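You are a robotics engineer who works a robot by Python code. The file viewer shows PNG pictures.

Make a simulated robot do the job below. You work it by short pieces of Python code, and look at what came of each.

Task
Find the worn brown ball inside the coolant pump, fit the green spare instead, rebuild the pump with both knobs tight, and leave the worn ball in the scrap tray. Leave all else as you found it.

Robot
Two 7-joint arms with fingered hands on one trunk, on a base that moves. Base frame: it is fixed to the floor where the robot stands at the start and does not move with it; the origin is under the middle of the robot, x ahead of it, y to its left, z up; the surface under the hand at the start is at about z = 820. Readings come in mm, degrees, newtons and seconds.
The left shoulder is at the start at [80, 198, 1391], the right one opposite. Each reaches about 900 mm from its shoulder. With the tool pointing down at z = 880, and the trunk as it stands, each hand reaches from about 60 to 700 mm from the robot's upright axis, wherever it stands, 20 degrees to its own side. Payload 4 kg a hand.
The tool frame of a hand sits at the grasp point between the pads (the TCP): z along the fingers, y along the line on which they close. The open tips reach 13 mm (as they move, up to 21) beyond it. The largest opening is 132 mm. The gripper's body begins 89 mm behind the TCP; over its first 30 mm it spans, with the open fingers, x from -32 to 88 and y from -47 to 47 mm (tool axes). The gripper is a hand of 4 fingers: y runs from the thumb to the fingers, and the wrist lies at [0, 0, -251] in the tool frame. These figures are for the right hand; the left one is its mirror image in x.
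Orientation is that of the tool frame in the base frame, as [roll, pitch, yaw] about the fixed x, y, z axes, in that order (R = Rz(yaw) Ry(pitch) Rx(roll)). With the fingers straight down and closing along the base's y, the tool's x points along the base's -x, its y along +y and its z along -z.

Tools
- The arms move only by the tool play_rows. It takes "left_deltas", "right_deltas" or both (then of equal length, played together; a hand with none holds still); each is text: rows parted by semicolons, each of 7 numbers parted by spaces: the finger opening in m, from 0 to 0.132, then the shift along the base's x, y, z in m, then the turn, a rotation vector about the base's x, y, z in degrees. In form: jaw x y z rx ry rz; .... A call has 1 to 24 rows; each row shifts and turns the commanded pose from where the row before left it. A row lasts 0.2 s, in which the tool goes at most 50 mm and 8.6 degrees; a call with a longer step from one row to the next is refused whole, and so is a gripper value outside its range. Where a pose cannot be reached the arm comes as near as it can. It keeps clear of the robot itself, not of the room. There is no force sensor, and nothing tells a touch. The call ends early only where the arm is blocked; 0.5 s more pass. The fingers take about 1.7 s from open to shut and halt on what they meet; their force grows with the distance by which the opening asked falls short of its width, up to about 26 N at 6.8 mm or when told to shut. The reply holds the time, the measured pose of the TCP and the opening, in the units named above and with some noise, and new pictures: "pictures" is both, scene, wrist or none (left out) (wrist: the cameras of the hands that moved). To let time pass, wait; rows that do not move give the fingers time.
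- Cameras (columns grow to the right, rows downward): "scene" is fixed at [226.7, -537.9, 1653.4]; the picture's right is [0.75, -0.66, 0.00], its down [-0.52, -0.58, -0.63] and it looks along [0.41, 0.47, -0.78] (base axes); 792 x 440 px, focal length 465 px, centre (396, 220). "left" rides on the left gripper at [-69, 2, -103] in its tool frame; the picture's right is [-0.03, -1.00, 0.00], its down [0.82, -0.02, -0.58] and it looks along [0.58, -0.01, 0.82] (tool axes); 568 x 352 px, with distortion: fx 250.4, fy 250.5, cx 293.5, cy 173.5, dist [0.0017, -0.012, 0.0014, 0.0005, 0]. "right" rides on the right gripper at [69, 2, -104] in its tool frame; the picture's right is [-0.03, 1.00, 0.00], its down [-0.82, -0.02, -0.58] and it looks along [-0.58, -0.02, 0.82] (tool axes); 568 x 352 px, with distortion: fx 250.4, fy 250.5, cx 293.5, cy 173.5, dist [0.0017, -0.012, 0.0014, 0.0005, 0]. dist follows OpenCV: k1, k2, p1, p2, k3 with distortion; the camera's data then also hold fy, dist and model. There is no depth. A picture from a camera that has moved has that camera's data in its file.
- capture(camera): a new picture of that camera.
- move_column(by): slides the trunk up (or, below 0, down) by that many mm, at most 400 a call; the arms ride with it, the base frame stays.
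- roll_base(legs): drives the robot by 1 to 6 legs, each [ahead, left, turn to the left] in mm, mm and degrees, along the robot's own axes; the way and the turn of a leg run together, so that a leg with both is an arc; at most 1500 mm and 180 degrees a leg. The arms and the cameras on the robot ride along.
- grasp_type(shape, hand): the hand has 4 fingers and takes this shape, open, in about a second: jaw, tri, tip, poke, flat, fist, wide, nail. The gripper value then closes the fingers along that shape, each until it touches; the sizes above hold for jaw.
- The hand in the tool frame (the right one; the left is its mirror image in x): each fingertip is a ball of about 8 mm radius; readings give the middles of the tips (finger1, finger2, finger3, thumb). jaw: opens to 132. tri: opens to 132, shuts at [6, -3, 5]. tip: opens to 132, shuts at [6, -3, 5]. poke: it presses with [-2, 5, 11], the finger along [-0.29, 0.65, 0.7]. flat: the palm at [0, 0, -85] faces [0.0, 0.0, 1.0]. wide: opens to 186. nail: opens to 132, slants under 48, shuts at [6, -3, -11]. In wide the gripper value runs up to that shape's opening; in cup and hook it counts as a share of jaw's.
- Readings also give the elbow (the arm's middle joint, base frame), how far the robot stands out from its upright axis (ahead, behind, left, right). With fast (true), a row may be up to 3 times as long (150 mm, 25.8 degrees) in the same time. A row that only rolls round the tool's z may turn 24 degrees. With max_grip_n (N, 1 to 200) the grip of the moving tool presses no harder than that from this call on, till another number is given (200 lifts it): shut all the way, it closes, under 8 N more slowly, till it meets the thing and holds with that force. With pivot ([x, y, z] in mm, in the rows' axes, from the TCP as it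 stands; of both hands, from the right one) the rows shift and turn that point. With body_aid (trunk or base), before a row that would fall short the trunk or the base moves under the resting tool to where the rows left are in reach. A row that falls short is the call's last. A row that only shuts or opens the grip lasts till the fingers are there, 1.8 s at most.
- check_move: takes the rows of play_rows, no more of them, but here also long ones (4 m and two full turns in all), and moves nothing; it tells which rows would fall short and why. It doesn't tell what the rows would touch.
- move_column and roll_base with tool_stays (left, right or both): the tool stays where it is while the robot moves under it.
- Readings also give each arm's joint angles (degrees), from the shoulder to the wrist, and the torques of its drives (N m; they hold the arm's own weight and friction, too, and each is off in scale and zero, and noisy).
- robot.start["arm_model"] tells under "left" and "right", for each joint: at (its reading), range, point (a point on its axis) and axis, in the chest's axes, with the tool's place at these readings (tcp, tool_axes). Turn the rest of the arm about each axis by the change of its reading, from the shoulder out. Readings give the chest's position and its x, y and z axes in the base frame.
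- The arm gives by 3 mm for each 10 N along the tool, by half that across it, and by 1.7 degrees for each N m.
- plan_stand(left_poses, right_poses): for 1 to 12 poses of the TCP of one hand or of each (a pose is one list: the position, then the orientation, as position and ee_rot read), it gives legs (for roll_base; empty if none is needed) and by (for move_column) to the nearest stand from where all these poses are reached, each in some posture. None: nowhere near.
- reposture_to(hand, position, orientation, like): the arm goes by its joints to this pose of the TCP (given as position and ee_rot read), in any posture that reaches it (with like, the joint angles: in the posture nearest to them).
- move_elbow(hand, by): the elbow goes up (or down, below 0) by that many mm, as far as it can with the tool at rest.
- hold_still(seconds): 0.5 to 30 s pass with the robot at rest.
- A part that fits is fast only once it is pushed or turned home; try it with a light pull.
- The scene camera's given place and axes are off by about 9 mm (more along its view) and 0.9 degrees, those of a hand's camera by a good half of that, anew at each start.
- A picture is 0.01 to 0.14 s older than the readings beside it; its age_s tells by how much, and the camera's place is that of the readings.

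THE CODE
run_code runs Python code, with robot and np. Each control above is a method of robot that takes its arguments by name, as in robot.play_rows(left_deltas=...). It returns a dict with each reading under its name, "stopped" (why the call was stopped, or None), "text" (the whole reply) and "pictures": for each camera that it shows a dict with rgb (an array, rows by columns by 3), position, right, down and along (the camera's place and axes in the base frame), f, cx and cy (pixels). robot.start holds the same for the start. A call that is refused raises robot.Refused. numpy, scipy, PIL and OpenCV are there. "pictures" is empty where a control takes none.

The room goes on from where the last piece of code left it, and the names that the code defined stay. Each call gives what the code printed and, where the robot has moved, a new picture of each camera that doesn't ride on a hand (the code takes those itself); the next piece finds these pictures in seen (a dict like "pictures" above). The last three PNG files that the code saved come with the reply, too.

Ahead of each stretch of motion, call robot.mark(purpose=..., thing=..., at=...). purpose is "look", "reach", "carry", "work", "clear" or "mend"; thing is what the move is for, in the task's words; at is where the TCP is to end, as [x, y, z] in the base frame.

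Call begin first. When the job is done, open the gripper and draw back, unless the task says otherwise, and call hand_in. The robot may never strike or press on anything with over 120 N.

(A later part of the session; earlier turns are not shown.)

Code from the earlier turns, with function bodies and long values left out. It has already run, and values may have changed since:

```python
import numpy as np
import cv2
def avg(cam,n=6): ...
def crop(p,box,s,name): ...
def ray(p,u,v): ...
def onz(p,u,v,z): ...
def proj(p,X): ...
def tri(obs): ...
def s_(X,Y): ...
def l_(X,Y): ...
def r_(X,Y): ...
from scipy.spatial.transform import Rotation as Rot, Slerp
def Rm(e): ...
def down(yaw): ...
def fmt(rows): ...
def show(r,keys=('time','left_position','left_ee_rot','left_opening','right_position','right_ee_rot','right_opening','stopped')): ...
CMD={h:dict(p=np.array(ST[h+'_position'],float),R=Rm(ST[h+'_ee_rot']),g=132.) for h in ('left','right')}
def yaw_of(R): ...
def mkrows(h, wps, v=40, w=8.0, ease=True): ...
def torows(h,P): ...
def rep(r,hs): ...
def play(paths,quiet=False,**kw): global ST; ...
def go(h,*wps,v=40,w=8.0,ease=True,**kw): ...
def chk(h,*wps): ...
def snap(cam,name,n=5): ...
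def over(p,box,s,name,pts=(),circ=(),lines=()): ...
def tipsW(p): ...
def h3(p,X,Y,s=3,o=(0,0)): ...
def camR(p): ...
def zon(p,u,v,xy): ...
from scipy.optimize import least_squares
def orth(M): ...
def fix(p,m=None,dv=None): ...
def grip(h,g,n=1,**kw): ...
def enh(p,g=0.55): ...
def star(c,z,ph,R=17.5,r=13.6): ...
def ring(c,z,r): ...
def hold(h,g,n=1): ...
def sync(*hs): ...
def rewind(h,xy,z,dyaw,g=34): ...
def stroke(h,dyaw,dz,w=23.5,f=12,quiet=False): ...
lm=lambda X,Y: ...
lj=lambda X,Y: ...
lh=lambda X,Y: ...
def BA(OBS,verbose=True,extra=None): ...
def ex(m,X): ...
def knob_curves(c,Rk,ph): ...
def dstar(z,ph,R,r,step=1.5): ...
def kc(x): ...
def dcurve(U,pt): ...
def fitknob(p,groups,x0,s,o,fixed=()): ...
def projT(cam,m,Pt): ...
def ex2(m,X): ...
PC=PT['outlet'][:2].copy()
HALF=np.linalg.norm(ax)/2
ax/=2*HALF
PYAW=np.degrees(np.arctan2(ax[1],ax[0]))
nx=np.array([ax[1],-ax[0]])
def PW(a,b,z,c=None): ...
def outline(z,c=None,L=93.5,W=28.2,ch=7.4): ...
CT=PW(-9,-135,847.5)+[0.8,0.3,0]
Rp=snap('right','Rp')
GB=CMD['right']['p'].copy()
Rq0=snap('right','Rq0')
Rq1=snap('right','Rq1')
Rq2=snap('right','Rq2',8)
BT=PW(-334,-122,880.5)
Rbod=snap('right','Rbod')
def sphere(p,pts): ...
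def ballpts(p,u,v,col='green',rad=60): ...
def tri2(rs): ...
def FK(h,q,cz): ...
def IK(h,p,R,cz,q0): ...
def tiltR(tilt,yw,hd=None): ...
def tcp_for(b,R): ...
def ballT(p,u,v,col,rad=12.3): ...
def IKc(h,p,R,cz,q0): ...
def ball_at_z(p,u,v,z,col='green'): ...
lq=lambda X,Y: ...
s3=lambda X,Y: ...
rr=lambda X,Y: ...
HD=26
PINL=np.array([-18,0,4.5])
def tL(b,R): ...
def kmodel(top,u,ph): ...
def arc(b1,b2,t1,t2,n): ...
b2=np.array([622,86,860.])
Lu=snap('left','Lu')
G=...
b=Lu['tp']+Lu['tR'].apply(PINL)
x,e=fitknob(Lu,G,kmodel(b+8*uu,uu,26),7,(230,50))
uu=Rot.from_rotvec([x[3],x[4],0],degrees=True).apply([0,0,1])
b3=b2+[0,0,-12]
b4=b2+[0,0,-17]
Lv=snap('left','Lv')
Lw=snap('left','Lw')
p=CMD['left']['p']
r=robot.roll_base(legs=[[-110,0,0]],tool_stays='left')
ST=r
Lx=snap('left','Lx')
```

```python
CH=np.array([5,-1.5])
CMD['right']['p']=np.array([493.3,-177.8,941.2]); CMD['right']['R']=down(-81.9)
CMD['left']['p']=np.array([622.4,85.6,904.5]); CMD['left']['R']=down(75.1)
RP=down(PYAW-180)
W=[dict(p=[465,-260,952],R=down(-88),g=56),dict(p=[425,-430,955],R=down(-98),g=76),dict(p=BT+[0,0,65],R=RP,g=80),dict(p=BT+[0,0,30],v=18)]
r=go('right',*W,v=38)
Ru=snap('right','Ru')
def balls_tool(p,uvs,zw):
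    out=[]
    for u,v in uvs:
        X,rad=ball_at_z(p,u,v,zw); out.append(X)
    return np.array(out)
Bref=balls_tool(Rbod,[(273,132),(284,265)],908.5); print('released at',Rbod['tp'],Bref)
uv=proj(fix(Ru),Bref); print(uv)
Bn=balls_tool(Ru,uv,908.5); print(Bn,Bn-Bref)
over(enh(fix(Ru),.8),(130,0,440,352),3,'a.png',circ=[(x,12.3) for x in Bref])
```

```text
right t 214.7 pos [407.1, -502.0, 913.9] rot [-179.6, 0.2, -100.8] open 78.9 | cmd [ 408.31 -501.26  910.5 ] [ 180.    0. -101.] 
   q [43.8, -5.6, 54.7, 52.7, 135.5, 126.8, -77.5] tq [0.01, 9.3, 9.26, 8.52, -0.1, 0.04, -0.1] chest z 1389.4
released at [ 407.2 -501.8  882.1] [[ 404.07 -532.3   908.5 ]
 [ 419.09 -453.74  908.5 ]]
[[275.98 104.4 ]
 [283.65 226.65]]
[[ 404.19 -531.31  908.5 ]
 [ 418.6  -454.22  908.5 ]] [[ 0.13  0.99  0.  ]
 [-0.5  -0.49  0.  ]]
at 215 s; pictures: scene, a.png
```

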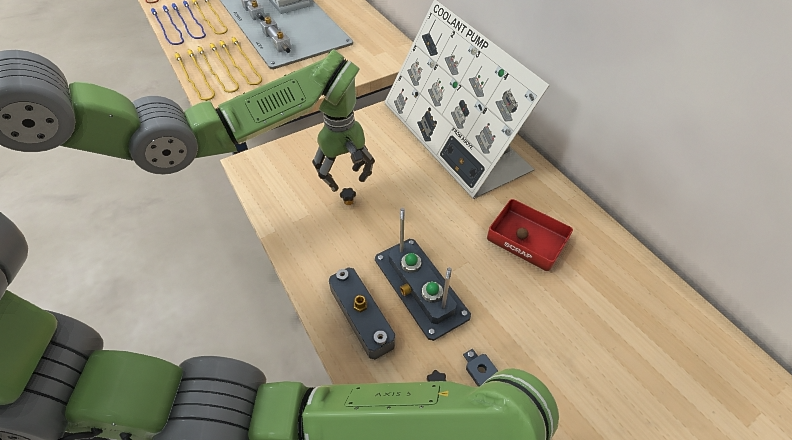

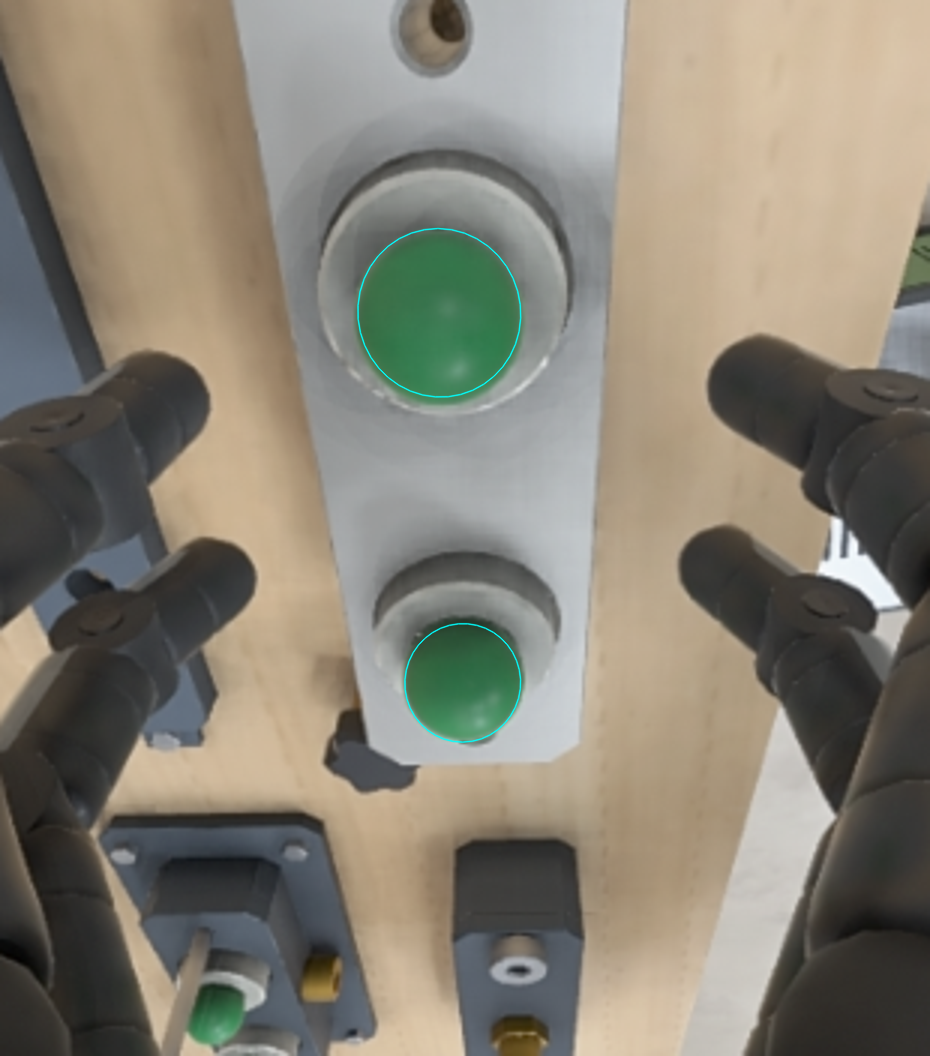

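```python
RP=down(PYAW-180-0.3)
r=go('right',dict(p=[408.3,-501.3,879],R=RP),v=14)
r=grip('right',0,n=3,max_grip_n=200); print(r['right_fingertips'])
Rv0=snap('right','Rv0')
robot.mark(purpose='carry',thing='pump body',at=GB.tolist())
HOV=np.array([590.8,-204.6,1066])
r=go('right',dict(p=[408.3,-501.3,895],v=8),dict(p=PW(-325,-122,950),v=22),dict(p=PW(-200,-115,1020),v=30),dict(p=PW(-30,-70,1069),v=30),dict(p=HOV+[-12,2,3],v=20),dict(p=HOV,v=8)); print(r['right_fingertips'])
Rv1=snap('right','Rv1',8); crop(enh(Rv1,.8),(0,0,568,352),3,'a.png'); crop(enh(Rv1,.6),(230,0,310,60),12,'b.png')
Sn=snap('scene','Sv1'); crop(Sn,(360,160,500,350),6,'c.png')
```

```text
right t 215.9 pos [409.0, -500.0, 880.7] rot [-179.6, 0.3, -100.8] open 78.9 | cmd [ 408.3 -501.3  879. ] [ 180.     0.  -101.3] 
   q [43.5, -4.0, 49.2, 52.5, 139.4, 120.4, -73.4] tq [-0.29, 9.04, 9.74, 8.56, -0.07, -0.13, -0.05] chest z 1389.4
right t 217.6 pos [409.3, -500.0, 880.6] rot [-179.6, 0.3, -100.8] open 50.2 | cmd [ 408.3 -501.3  879. ] [ 180.     0.  -101.3] 
   q [43.5, -4.0, 49.2, 52.5, 139.4, 120.3, -73.4] tq [0.06, 9.08, 9.27, 8.66, -0.16, 0.08, -0.04] chest z 1389.4
[[18.2, 31.0, 4.0], [-18.2, 32.4, 5.4], [-18.2, -33.2, 5.9], [18.0, -33.0, 5.1]]
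right t 222.9 pos [590.1, -203.9, 1068.0] rot [-179.6, 0.1, -100.8] open 47.7 | cmd [ 590.8 -204.6 1066. ] [ 180.     0.  -101.3] 
   q [0.8, 10.7, 70.7, 31.4, 120.7, 146.9, -49.0] tq [0.13, 17.32, 14.35, 13.0, -0.02, 0.09, -0.02] chest z 1391.8
[[17.5, 29.6, 4.7], [-18.0, 30.0, 3.9], [-17.9, -31.4, 5.6], [18.5, -31.4, 4.6]]
at 223 s; pictures: scene, a.png, b.png, c.png
```

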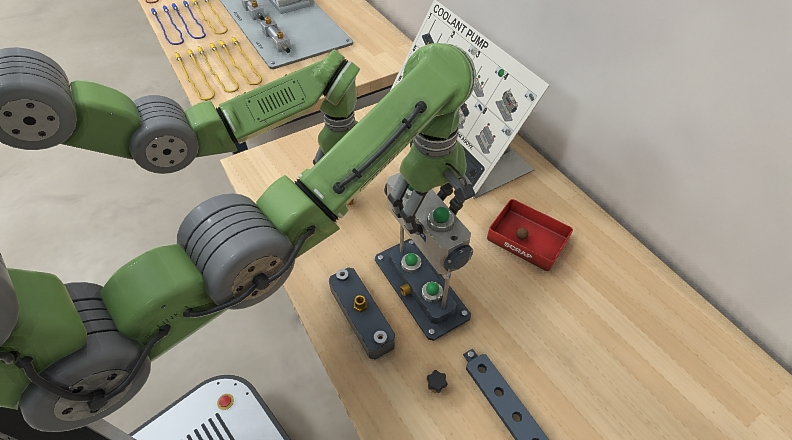

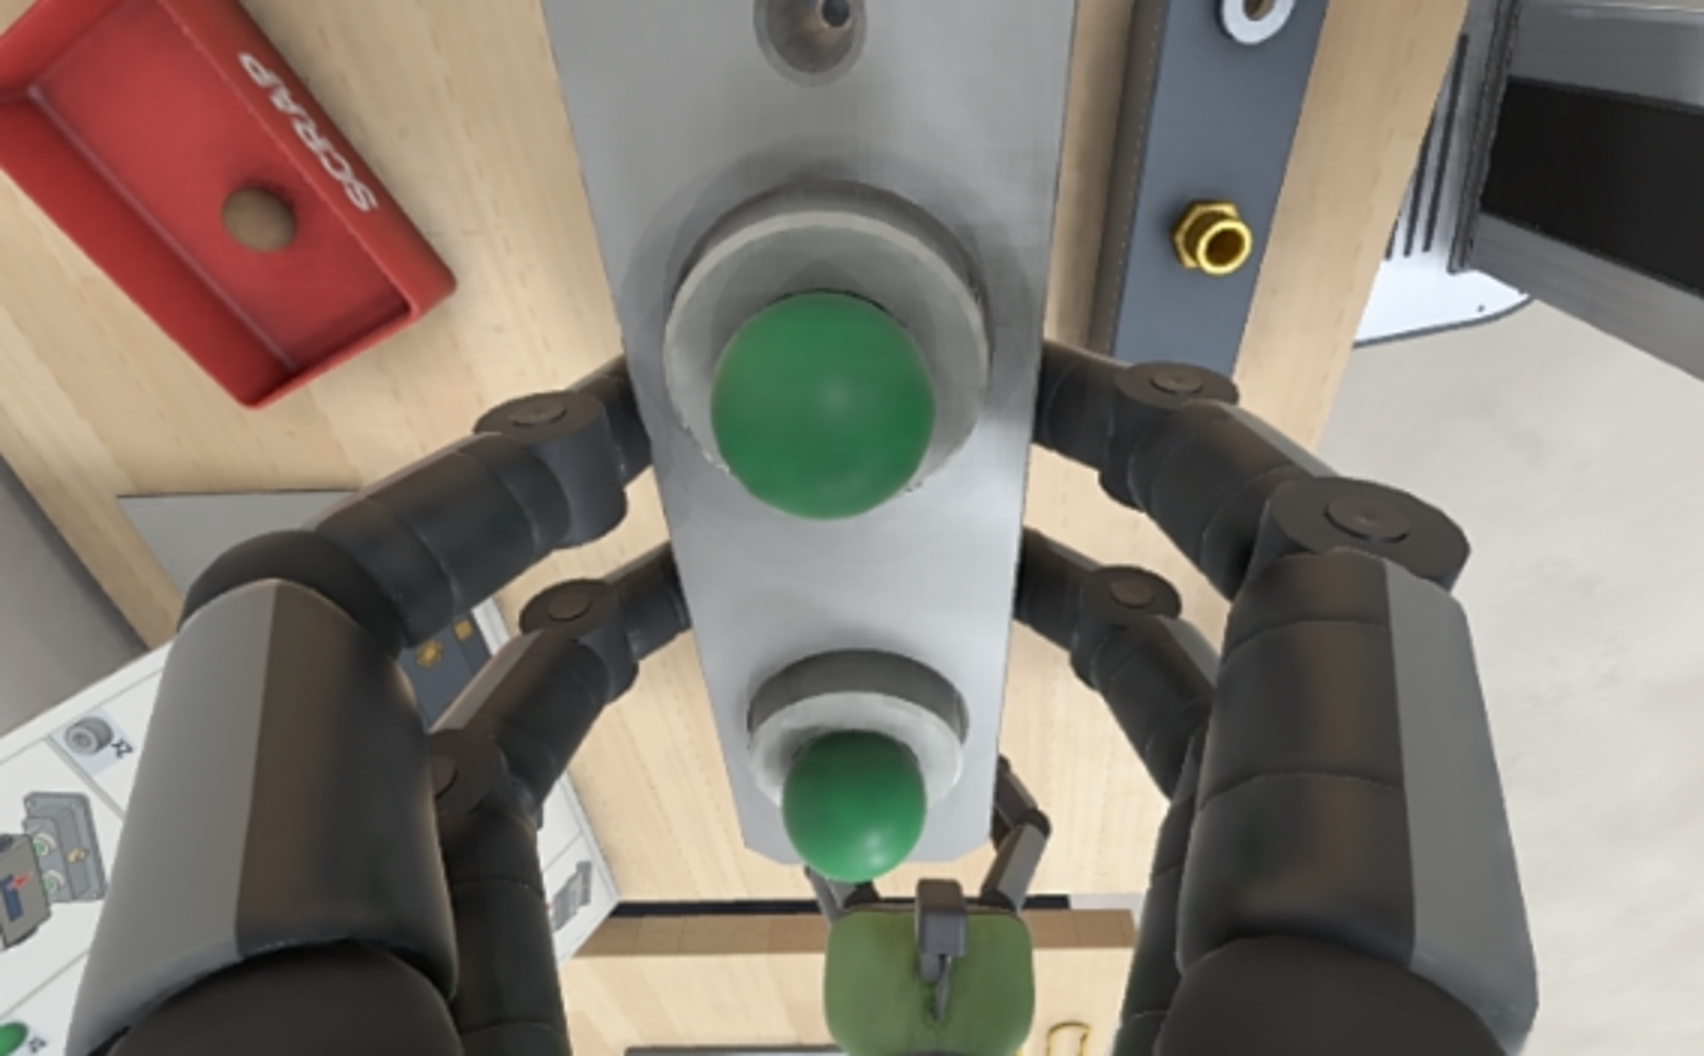

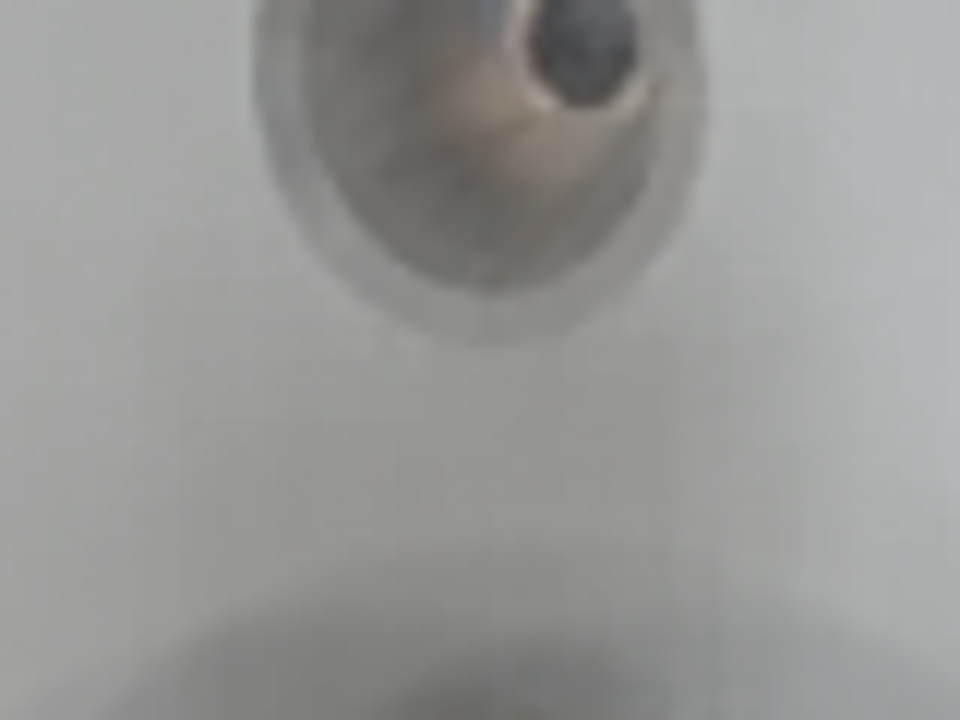

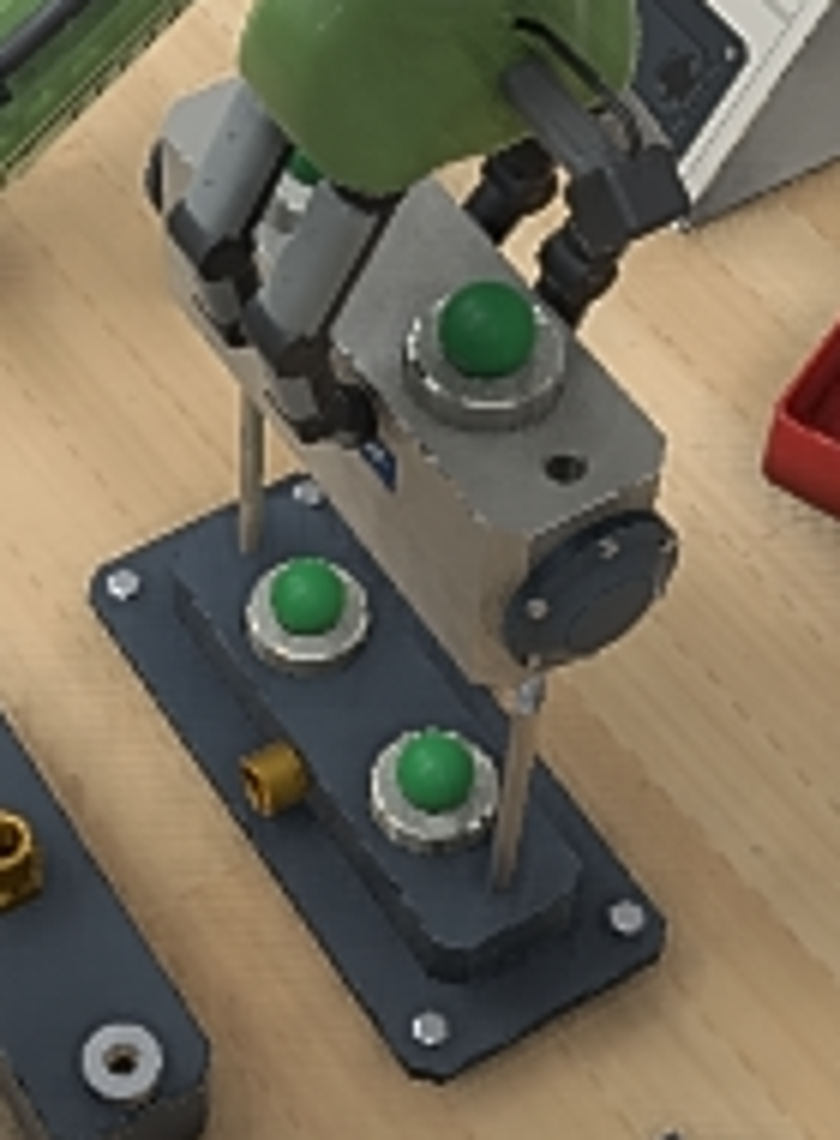

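```python
from scipy.ndimage import map_coordinates, gaussian_filter
def edgefit(p,curves,x0,pose,iters=4,rng=5,prior=None):
    # curves: list of Nx3 model polylines (or ('sphere',c,r)); pose(x,P)->world
    q=p; im=gaussian_filter(p['rgb'].astype(float),(0.6,0.6,0)); x=np.array(x0,float); H,Wd=im.shape[:2]
    def world(x,c):
        if isinstance(c,tuple):
            C=pose(x,np.array([c[1]]))[0]; d=C-q['position']; D=np.linalg.norm(d); d/=D; a=np.cross(d,q['down']); a/=np.linalg.norm(a); b=np.cross(d,a)
            t=np.linspace(0,2*np.pi,41)[:,None]; return C+c[2]*D/np.sqrt(D*D-c[2]**2)*(np.cos(t)*a+np.sin(t)*b)
        return pose(x,c)
    for it in range(iters):
        T=[]
        for c in curves:
            U=proj(q,world(x,c)); tg=np.gradient(U,axis=0); n=np.stack([-tg[:,1],tg[:,0]],1); n/=np.linalg.norm(n,axis=1)[:,None]
            s=np.arange(-rng,rng+.01,.25); Pp=U[:,None]+s[None,:,None]*n[:,None]
            V=np.stack([map_coordinates(im[...,k],[Pp[...,1],Pp[...,0]],order=1,mode='nearest') for k in range(3)],-1)
            g=np.linalg.norm(np.gradient(V,axis=1),axis=2); j=g.argmax(1); gm=g.max(1)
            w=np.clip(g-0.7*gm[:,None],0,None)*(np.abs(s[None]-s[j][:,None])<1.3); off=(w*s).sum(1)/w.sum(1)
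            ok=(U[:,0]>3)&(U[:,0]<Wd-4)&(U[:,1]>2)&(U[:,1]<H-4)&(gm>.8)&(j>0)&(j<len(s)-1)
            T.append((U+off[:,None]*n,n,ok))
        def f(x):
            r=np.concatenate([((proj(q,world(x,c))-P_)*n).sum(1)[ok] for c,(P_,n,ok) in zip(curves,T)])
            return np.concatenate([r,prior(x)]) if prior else r
        s_=least_squares(f,x,loss='cauchy',f_scale=.5); x=s_.x; rng=max(rng*.7,2)
    return x,np.median(np.abs(s_.fun)),[world(x,c) for c in curves]
E3=np.array([[*ax,0],[*nx,0],[0,0,1.]]); 
def ppose(x,P):  # part frame (a,b,z) -> world; x=(da,db,z,rot about a,b,z in deg)
    P=np.array(P,float)@E3; return np.array([*PC,0])+x[:3]@E3+Rot.from_rotvec(x[3:6]@E3,degrees=True).apply(P)
def seg(a,b,n=20): return np.linspace(a,b,n)
def circ(a,b,z,r,t0=0,t1=360,n=40): t=np.radians(np.linspace(t0,t1,n)); return np.stack([a+r*np.cos(t),b+r*np.sin(t),np.full(n,z)],1)
Wb=27.6; Lb_=89.3
def bodycurves(): return [seg([-76,Wb,0],[-36,Wb,0]),seg([-76,-Wb,0],[-36,-Wb,0]),seg([30,Wb,0],[80,Wb,0]),seg([30,-Wb,0],[80,-Wb,0]),seg([Lb_,20,0],[Lb_,15,0],6),seg([Lb_,-20,0],[Lb_,-15,0],6),
   seg([83,26.5,0],[88,21.5,0],5),seg([83,-26.5,0],[88,-21.5,0],5),circ(-HALF,0,0,6.2,-100,100,30),('s',[-38,0,18.4],12.4),('s',[38,0,18.4],12.4)]
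FITS={}
for nm,p,z in [('Rq0',Rq0,927),('Rq2',Rq2,1072),('Rv1',Rv1,1078)]:
    x,e,C=edgefit(fix(p),bodycurves(),[0,0,z,0,0,0],ppose,iters=6,rng=7); FITS[nm]=x
    print(nm,x,round(e,2),'bottom holes',[(ppose(x,[[s*HALF,0,-70]])[0]-PW(s*HALF,0,991.3))@E3.T for s in(-1,1)])
    over(enh(fix(p),.8),(170,0,400,300),3,{'Rq0':'a','Rq2':'b','Rv1':'c'}[nm]+'.png',lines=C)
for p,X,Y in [(Rq2,590,22),(Rv1,583,42)]: print('rod seen',(onz(*h3(fix(p),X,Y,12,(230,0)),991.3)-PW(-HALF,0,991.3))@E3.T)
print('rod in Rq0',(onz(*h3(fix(Rq0),153,82,3,(170,0)),991.3)-PW(-HALF,0,991.3))@E3.T)
```

```text
Rq0 [ -1.41   1.06 925.9   -1.08   0.39   0.44] 0.33 bottom holes [array([  -0.93,    2.96, -135.9 ]), array([  -0.94,    1.79, -134.87])]
Rq2 [  -3.48    1.89 1073.14    0.73   -4.03   -0.6 ] 0.36 bottom holes [array([-8.21,  0.21, 17.42]), array([-8.6 ,  1.74,  6.62])]
Rv1 [  -1.64    0.94 1078.08   -0.12   -1.08    0.51] 0.24 bottom holes [array([-2.93,  1.78, 18.23]), array([-2.97,  0.41, 15.35])]
rod seen [1.55 2.75 0.  ]
rod seen [1.72 3.01 0.  ]
rod in Rq0 [1.12 1.69 0.  ]
at 223 s; pictures: a.png, b.png, c.png
```

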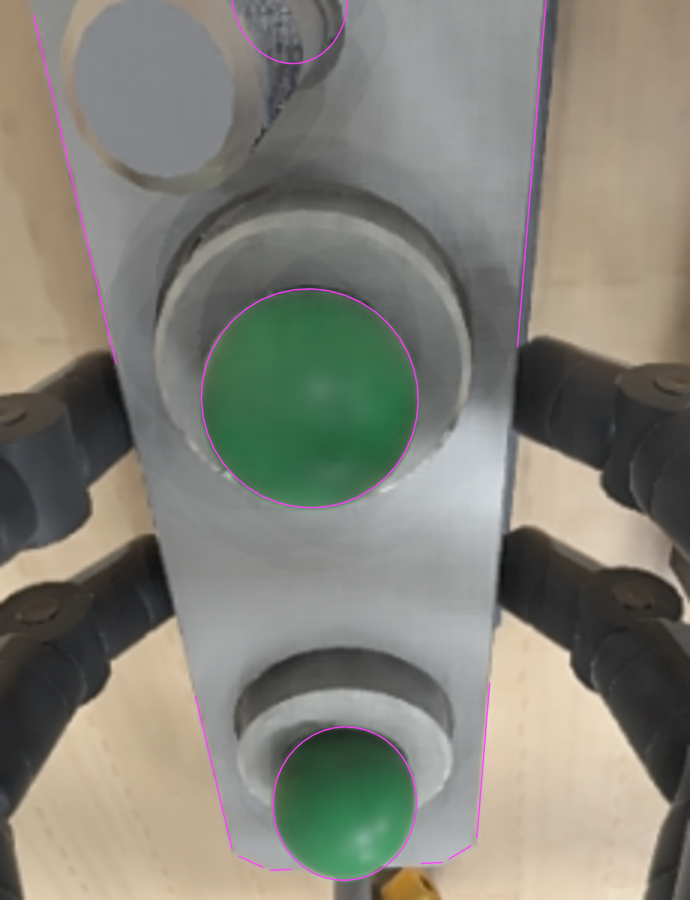

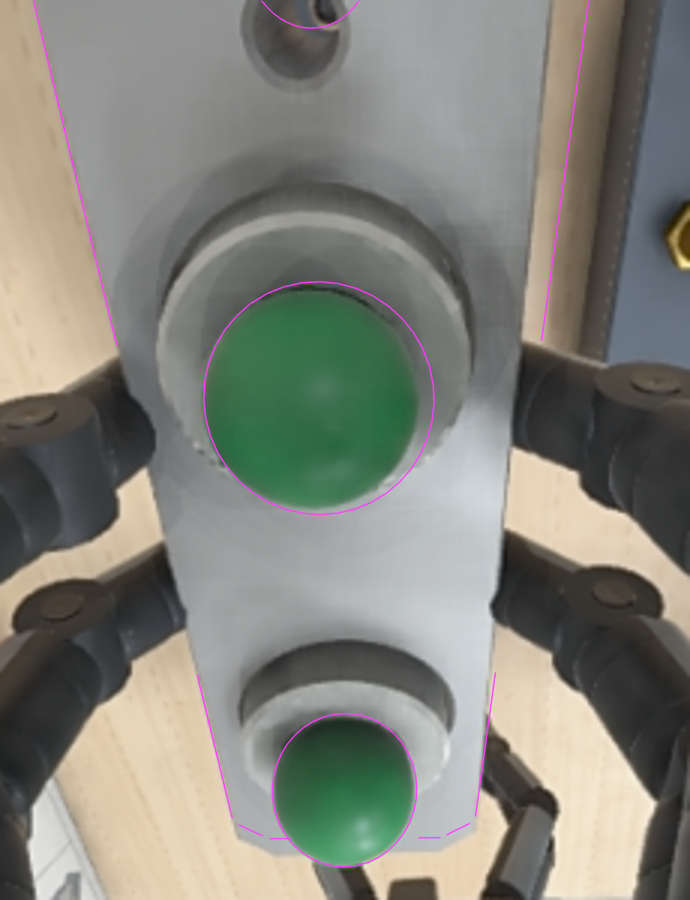

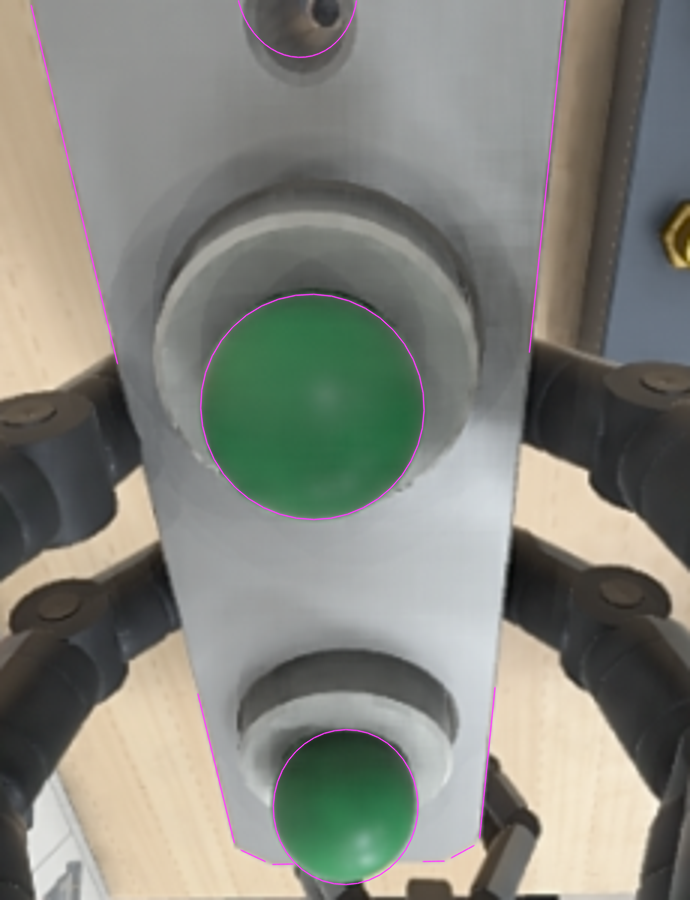

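```python
def bodycurves(): return [seg([-76,Wb,0],[-36,Wb,0]),seg([-76,-Wb,0],[-36,-Wb,0]),seg([30,Wb,0],[80,Wb,0]),seg([30,-Wb,0],[80,-Wb,0]),seg([Lb_,20,0],[Lb_,15,0],6),seg([Lb_,-20,0],[Lb_,-15,0],6),
   seg([83,26.5,0],[88,21.5,0],5),seg([83,-26.5,0],[88,-21.5,0],5),('s',[-38,0,18.4],12.4),('s',[38,0,18.4],12.4)]
for nm,p,x0 in [('Rp',Rp,[-1,1,927,0,0,0]),('Rq0',Rq0,[-1.4,1,926,0,0,0]),('Rq1',Rq1,[-1.4,1.5,969,0,-1,0]),('Rq2',Rq2,[-.5,3,1070,0,-1.3,0]),('Rbod',Rbod,[-326,-121,889,0,0,0]),('Ru',Ru,[-326,-121,889,0,0,0]),('Rv0',Rv0,[-325.5,-120,889,0,0,0]),('Rv1',Rv1,FITS['Rv1'])]:
    x,e,C=edgefit(fix(p),bodycurves(),x0,ppose,iters=6,rng=5); FITS[nm]=x
    print(nm,x,round(e,2),p['tR'].as_euler('xyz',degrees=True))
```

```text
Rp [ -2.09   1.83 926.76  -1.08   0.18   0.5 ] 0.16 [ 179.7    0.  -101.1]
Rq0 [ -1.18   1.09 925.75  -1.06   0.44   0.46] 0.3 [ 179.9    0.1 -101.1]
Rq1 [ -1.53   2.33 970.11   0.46  -0.75   0.32] 0.31 [ 179.8    0.  -101.1]
Rq2 [  -0.18    2.79 1070.2     0.05   -1.27    0.37] 0.25 [ 179.9   -0.1 -101.1]
Rbod [-327.95 -120.58  892.58   -0.04    0.6     0.28] 0.29 [ 180.     0.2 -101.2]
Ru [-326.48 -120.74  891.96   -0.07    0.66    0.48] 0.22 [-179.6    0.2 -100.8]
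Rv0 [-326.51 -120.05  891.32   -0.02    0.48    0.45] 0.25 [-179.6    0.3 -100.8]
Rv1 [  -1.69    0.93 1078.13   -0.1    -1.09    0.5 ] 0.23 [-179.6    0.1 -100.8]
at 223 s; pictures: none, as the robot has not moved
```

```python
def about(h,piv,rv,dp):
    Rc=Rot.from_rotvec(rv,degrees=True); piv=np.array(piv,float)+(CMD[h]['p']-np.array(ST[h+'_position']))
    return dict(p=piv+Rc.apply(CMD[h]['p']-piv)+dp,R=Rc*CMD[h]['R'])
w=about('right',PW(-3,1,1008),np.array([0,1.6,-0.13])@E3,np.array([2.5,1.0,-12])@E3)
r=go('right',w,v=5)
Rv2=snap('right','Rv2',8); crop(enh(Rv2,.6),(230,0,310,60),12,'b.png')
x,e,C=edgefit(fix(Rv2),bodycurves(),[-1,2,1066,0,.5,.4],ppose,iters=6,rng=5); print(x,e)
Sn=snap('scene','Sv2'); crop(Sn,(360,160,500,350),6,'c.png')
```

```text
right t 224.0 pos [591.7, -203.0, 1055.6] rot [-179.7, 1.6, -101.4] open 47.7 | cmd [ 591.93 -203.97 1053.85] [ 179.99    1.6  -101.43] 
   q [1.5, 10.8, 67.5, 33.9, 123.9, 145.0, -47.0] tq [0.09, 17.35, 14.32, 13.3, 0.14, 0.04, -0.02] chest z 1391.8
[  -1.14    2.32 1066.22    0.04    0.24   -0.15] 0.24399964997511478
at 224 s; pictures: scene, b.png, c.png
```

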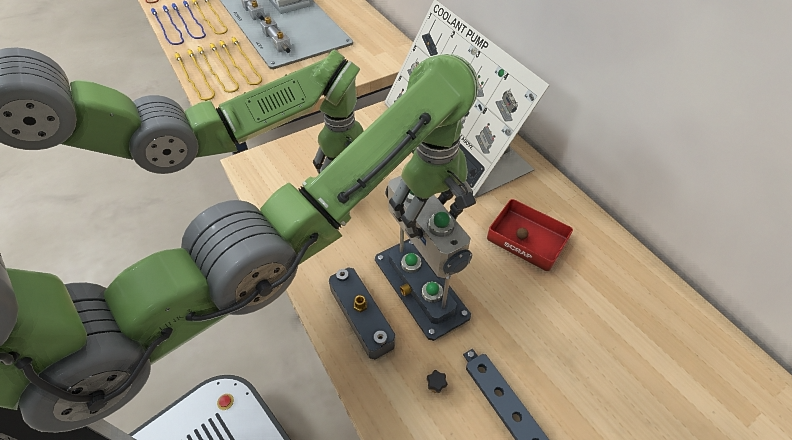

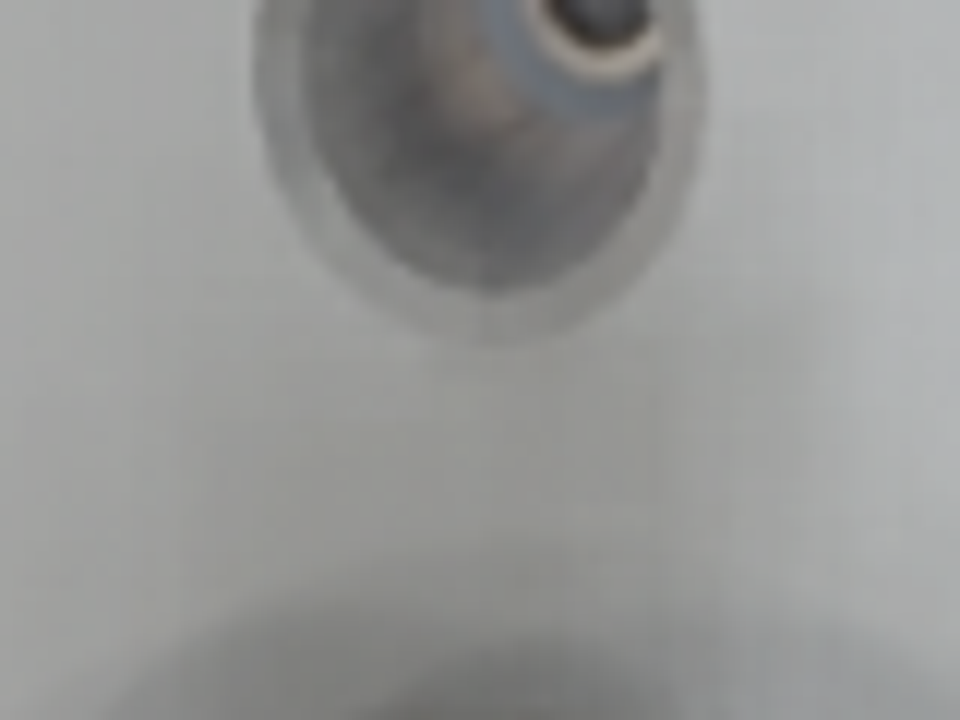

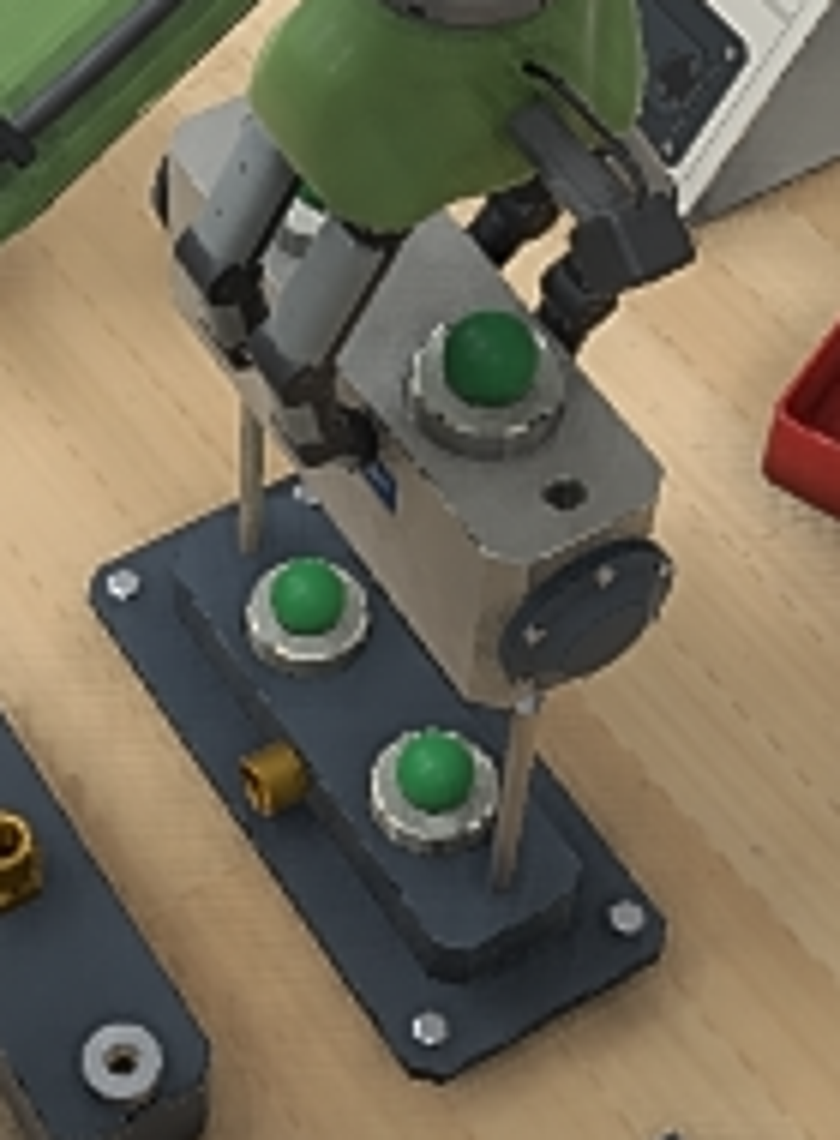

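```python
def relpose(pa,pb,boxes,zf=835):
    A=cv2.cvtColor(pa['rgb'],cv2.COLOR_RGB2GRAY); B=cv2.cvtColor(pb['rgb'],cv2.COLOR_RGB2GRAY); qa=fix(pa); X=[];U0=[]
    for (x0,y0,x1,y1),z in boxes:
        mk=np.zeros_like(A); mk[y0:y1,x0:x1]=255
        c=cv2.goodFeaturesToTrack(A,25,0.05,4,mask=mk)
        if c is None: continue
        for u,v in c[:,0]: X.append(onz(qa,u,v,z)); U0.append((u,v))
    X=np.array(X); U0=np.float32(U0); g=np.float32(proj(fix(pb),X))
    U1,st,er=cv2.calcOpticalFlowPyrLK(A,B,U0[:,None],g[:,None].copy(),winSize=(13,13),maxLevel=1,flags=cv2.OPTFLOW_USE_INITIAL_FLOW); U1=U1[:,0]; ok=st[:,0]>0
    f=lambda d:np.concatenate([(proj(fix(pb,None,d),X[ok])-U1[ok]).ravel(),d[:3]/4,d[3:]/.6])
    s=least_squares(f,np.zeros(6),loss='cauchy',f_scale=.4); return s.x,np.median(np.abs(s.fun)),ok.sum()
BX=[((70,10,135,75),840),((125,85,160,112),838),((70,118,100,140),856),((385,60,425,98),875),((400,2,435,18),868),((30,155,60,175),822),((195,293,215,315),822)]
for nm,p in [('Rv1',Rv1),('Rv2',Rv2)]:
    d,e,n=relpose(Rq2,p,BX); x,e2,C=edgefit(fix(p,None,d),bodycurves(),[-1,2,p['tp'][2]+10.5,0,0,.4],ppose,iters=6,rng=5); print(nm,d,round(e,2),n,'body',x)
print(FITS['Rq2'])
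```

```text
Rv1 [-0.51  0.18  0.28 -0.05 -0.01 -0.06] 0.08 56 body [  -1.6     0.4  1078.41   -0.12   -1.14    0.45]
Rv2 [ 0.02 -0.17  0.05 -0.03 -0.2   0.03] 0.12 56 body [  -1.31    2.32 1066.27   -0.17    0.24   -0.12]
[  -0.18    2.79 1070.2     0.05   -1.27    0.37]
at 224 s; pictures: none, as the robot has not moved
```

```python
w=about('right',PW(-HALF,2,996),[0,0,0.45],np.array([-0.3,0,0])@E3)
r=go('right',dict(**w,n=1),dict(p=w['p']+[0,0,-16]),v=4)
Rv3=snap('right','Rv3',4); crop(enh(Rv3,.6),(230,0,310,60),10,'b.png')
x,e,C=edgefit(fix(Rv3),bodycurves(),[-1,2,1050,0,.5,.4],ppose,iters=6,rng=5); print(x,e)
```

```text
right t 225.7 pos [591.6, -203.5, 1038.3] rot [-179.7, 1.9, -100.7] open 47.7 | cmd [ 591.33 -204.17 1037.85] [ 179.99    1.6  -100.98] 
   q [1.6, 10.1, 64.9, 35.9, 125.9, 142.5, -45.7] tq [0.32, 17.43, 14.18, 12.59, 0.04, 0.25, -0.06] chest z 1391.8
[  -1.77    2.25 1048.95    0.02    0.41    0.51] 0.26377989017281867
at 226 s; pictures: scene, b.png
```

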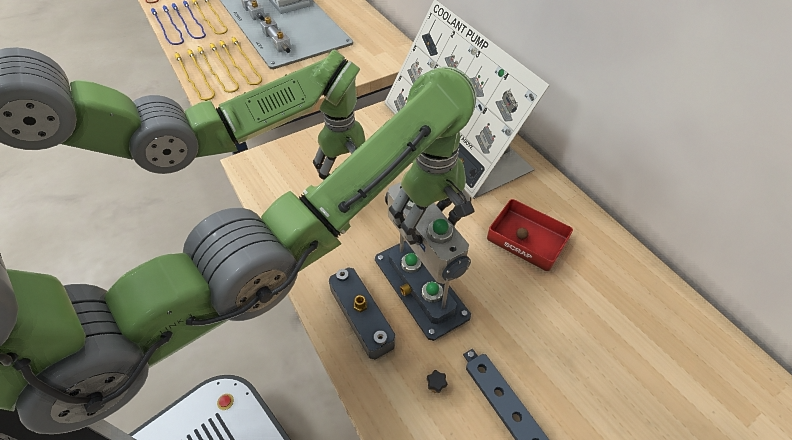

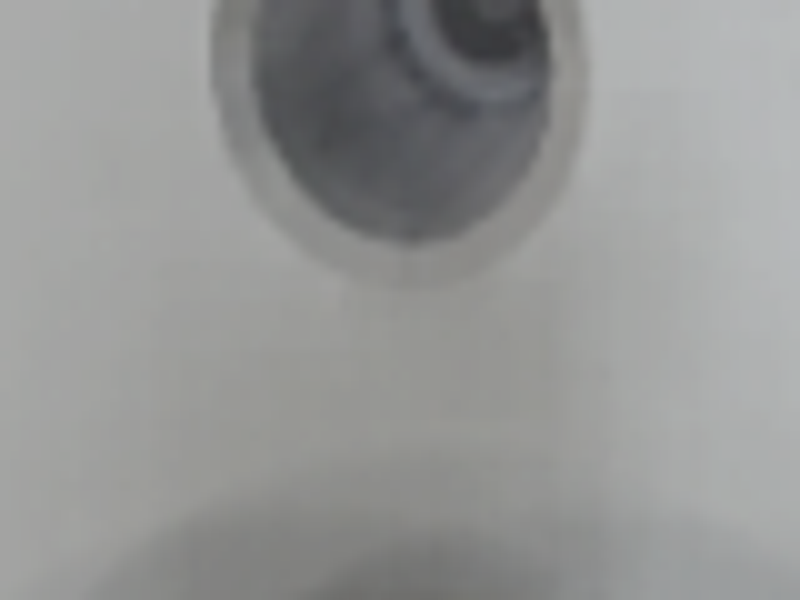

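```python
p=CMD['right']['p'].copy()
r=go('right',dict(p=p+[-0.3,0,-85],v=16),dict(p=p+[-0.3,0,-113],v=8))
Rv4=snap('right','Rv4',4); x,e,C=edgefit(fix(Rv4),bodycurves(),[-1,2,936,0,.5,.4],ppose,iters=6,rng=5); print(x,e)
tq=r['right_joint torques']
if tq[1]>15:
    r=go('right',dict(p=p+[-0.3,0,-123.5]),v=4)
    Rv5=snap('right','Rv5',4); x,e,C=edgefit(fix(Rv5),bodycurves(),[-1,2,927,0,.5,.4],ppose,iters=6,rng=5); print(x,e)
Sn=snap('scene','Sv5'); crop(Sn,(360,185,500,350),6,'c.png')
```

```text
right t 228.0 pos [590.2, -203.6, 926.2] rot [-179.8, 1.9, -100.7] open 47.7 | cmd [ 591.03 -204.17  924.85] [ 179.99    1.6  -100.98] 
   q [1.5, 10.8, 45.8, 43.0, 139.3, 122.6, -32.6] tq [0.08, 16.73, 13.98, 13.8, 0.21, 0.07, -0.03] chest z 1391.8
[ -1.68   0.87 936.3    0.14   0.02   0.48] 0.2704776142779507
right t 229.1 pos [590.4, -204.0, 916.5] rot [-179.7, 1.9, -100.7] open 47.7 | cmd [ 591.03 -204.17  914.35] [ 179.99    1.6  -100.98] 
   q [1.7, 11.3, 44.2, 43.0, 140.5, 120.6, -31.6] tq [-0.21, 15.99, 13.25, 13.07, 0.19, -0.02, -0.01] chest z 1391.8
[ -2.24   1.1  926.76   0.27   0.19   0.42] 0.27745524525416143
at 229 s; pictures: scene, c.png
```

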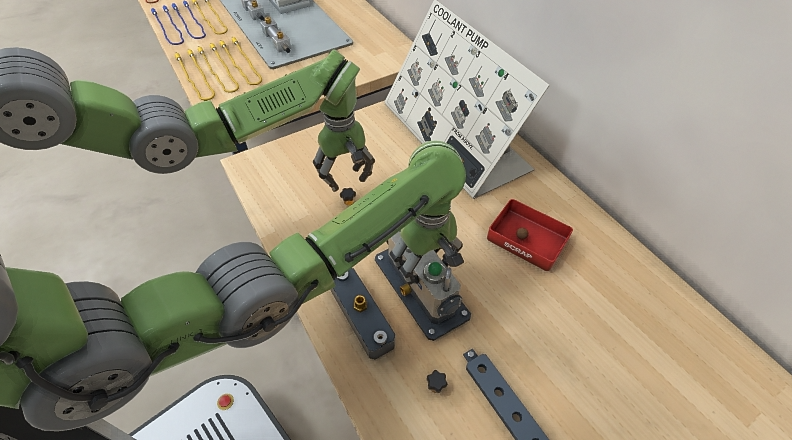

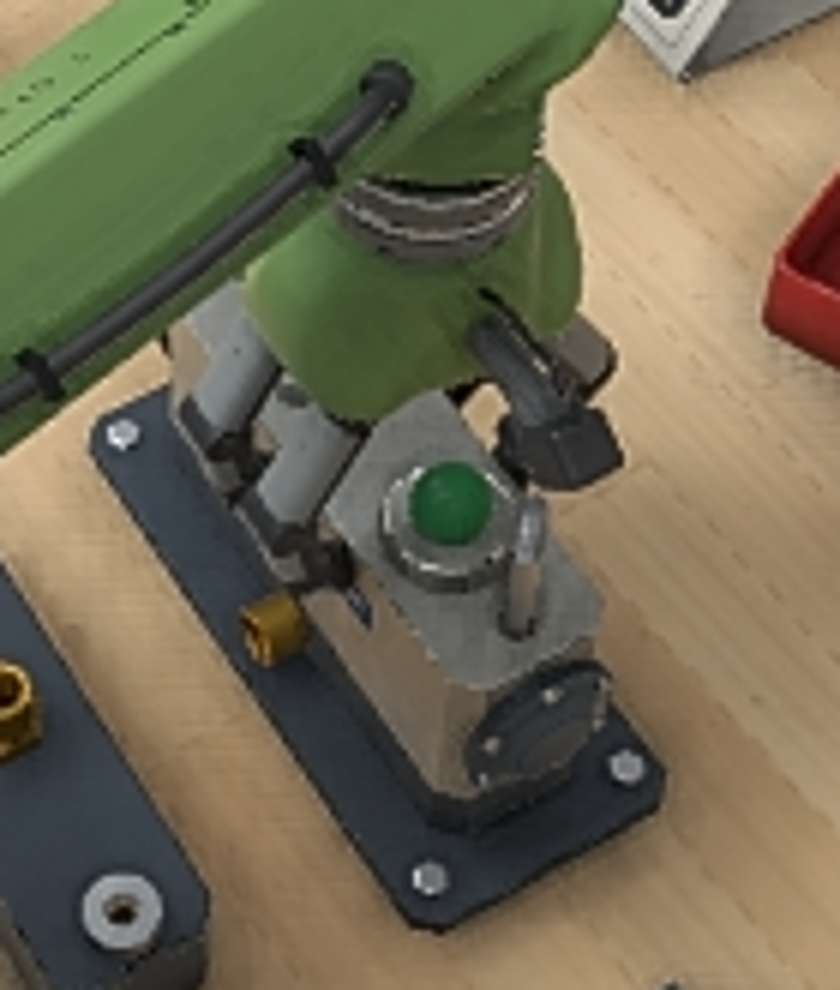

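```python
r=go('right',dict(p=CMD['right']['p']+[0,0,-2]),v=2)
robot.mark(purpose='clear',thing='pump body',at=[591,-204,990])
r=grip('right',80)
RP=down(-101.1)
r=go('right',dict(p=[591,-204.3,945],v=16),dict(p=[591,-204.3,990],R=RP),v=25)
Rw=snap('right','Rw',5); x,e,C=edgefit(fix(Rw),bodycurves(),[-1.5,1.5,927,0,.5,.4],ppose,iters=6,rng=5); print(x,e,FITS['Rp'])
crop(enh(Rw,.8),(130,0,520,300),3,'a.png')
robot.mark(purpose='reach',thing='pump cover',at=CT.tolist())
r=go('right',dict(p=PW(-9,-55,992)),dict(p=PW(-9,-110,965)),dict(p=CT+[0,0,70]),dict(p=CT+[0,0,35],v=18),v=35)
Rx=snap('right','Rx',5); crop(enh(Rx,.8),(170,0,400,352),3,'b.png')
```

```text
right t 229.6 pos [590.3, -203.8, 917.0] rot [-179.6, 1.9, -100.8] open 45.7 | cmd [ 591.03 -204.17  912.35] [ 179.99    1.6  -100.98] 
   q [1.7, 11.3, 44.1, 43.0, 140.6, 120.5, -31.6] tq [0.6, 14.11, 11.67, 10.74, 0.0, 0.13, -0.06] chest z 1390.8
right t 231.6 pos [589.6, -205.2, 914.2] rot [-179.6, 1.9, -100.8] open 77.5 | cmd [ 591.03 -204.17  912.35] [ 179.99    1.6  -100.98] 
   q [1.8, 11.8, 43.4, 42.8, 141.0, 119.9, -31.4] tq [0.17, 12.47, 9.3, 7.94, -0.02, -0.06, -0.04] chest z 1391.6
right t 233.1 pos [590.6, -204.6, 992.4] rot [-179.6, 0.3, -101.0] open 77.6 | cmd [ 591.  -204.3  990. ] [-180.     0.  -101.1] 
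   q [1.1, 10.0, 57.3, 39.3, 130.3, 134.4, -39.8] tq [-0.13, 12.6, 9.62, 8.14, -0.05, -0.18, -0.05] chest z 1389.2
[ -1.09   1.21 927.76   0.08   0.21   0.5 ] 0.18548716935021092 [ -2.09   1.83 926.76  -1.08   0.18   0.5 ]
right t 235.0 pos [457.2, -177.7, 883.6] rot [-179.8, 0.3, -100.8] open 77.6 | cmd [ 458.36 -179.45  882.5 ] [-180.     0.  -101.1] 
   q [-2.8, -22.6, 58.3, 63.7, 137.7, 122.7, -28.5] tq [-0.54, 6.03, 8.8, 8.79, -0.05, -0.21, 0.04] chest z 1393.1
at 235 s; pictures: scene, a.png, b.png
```

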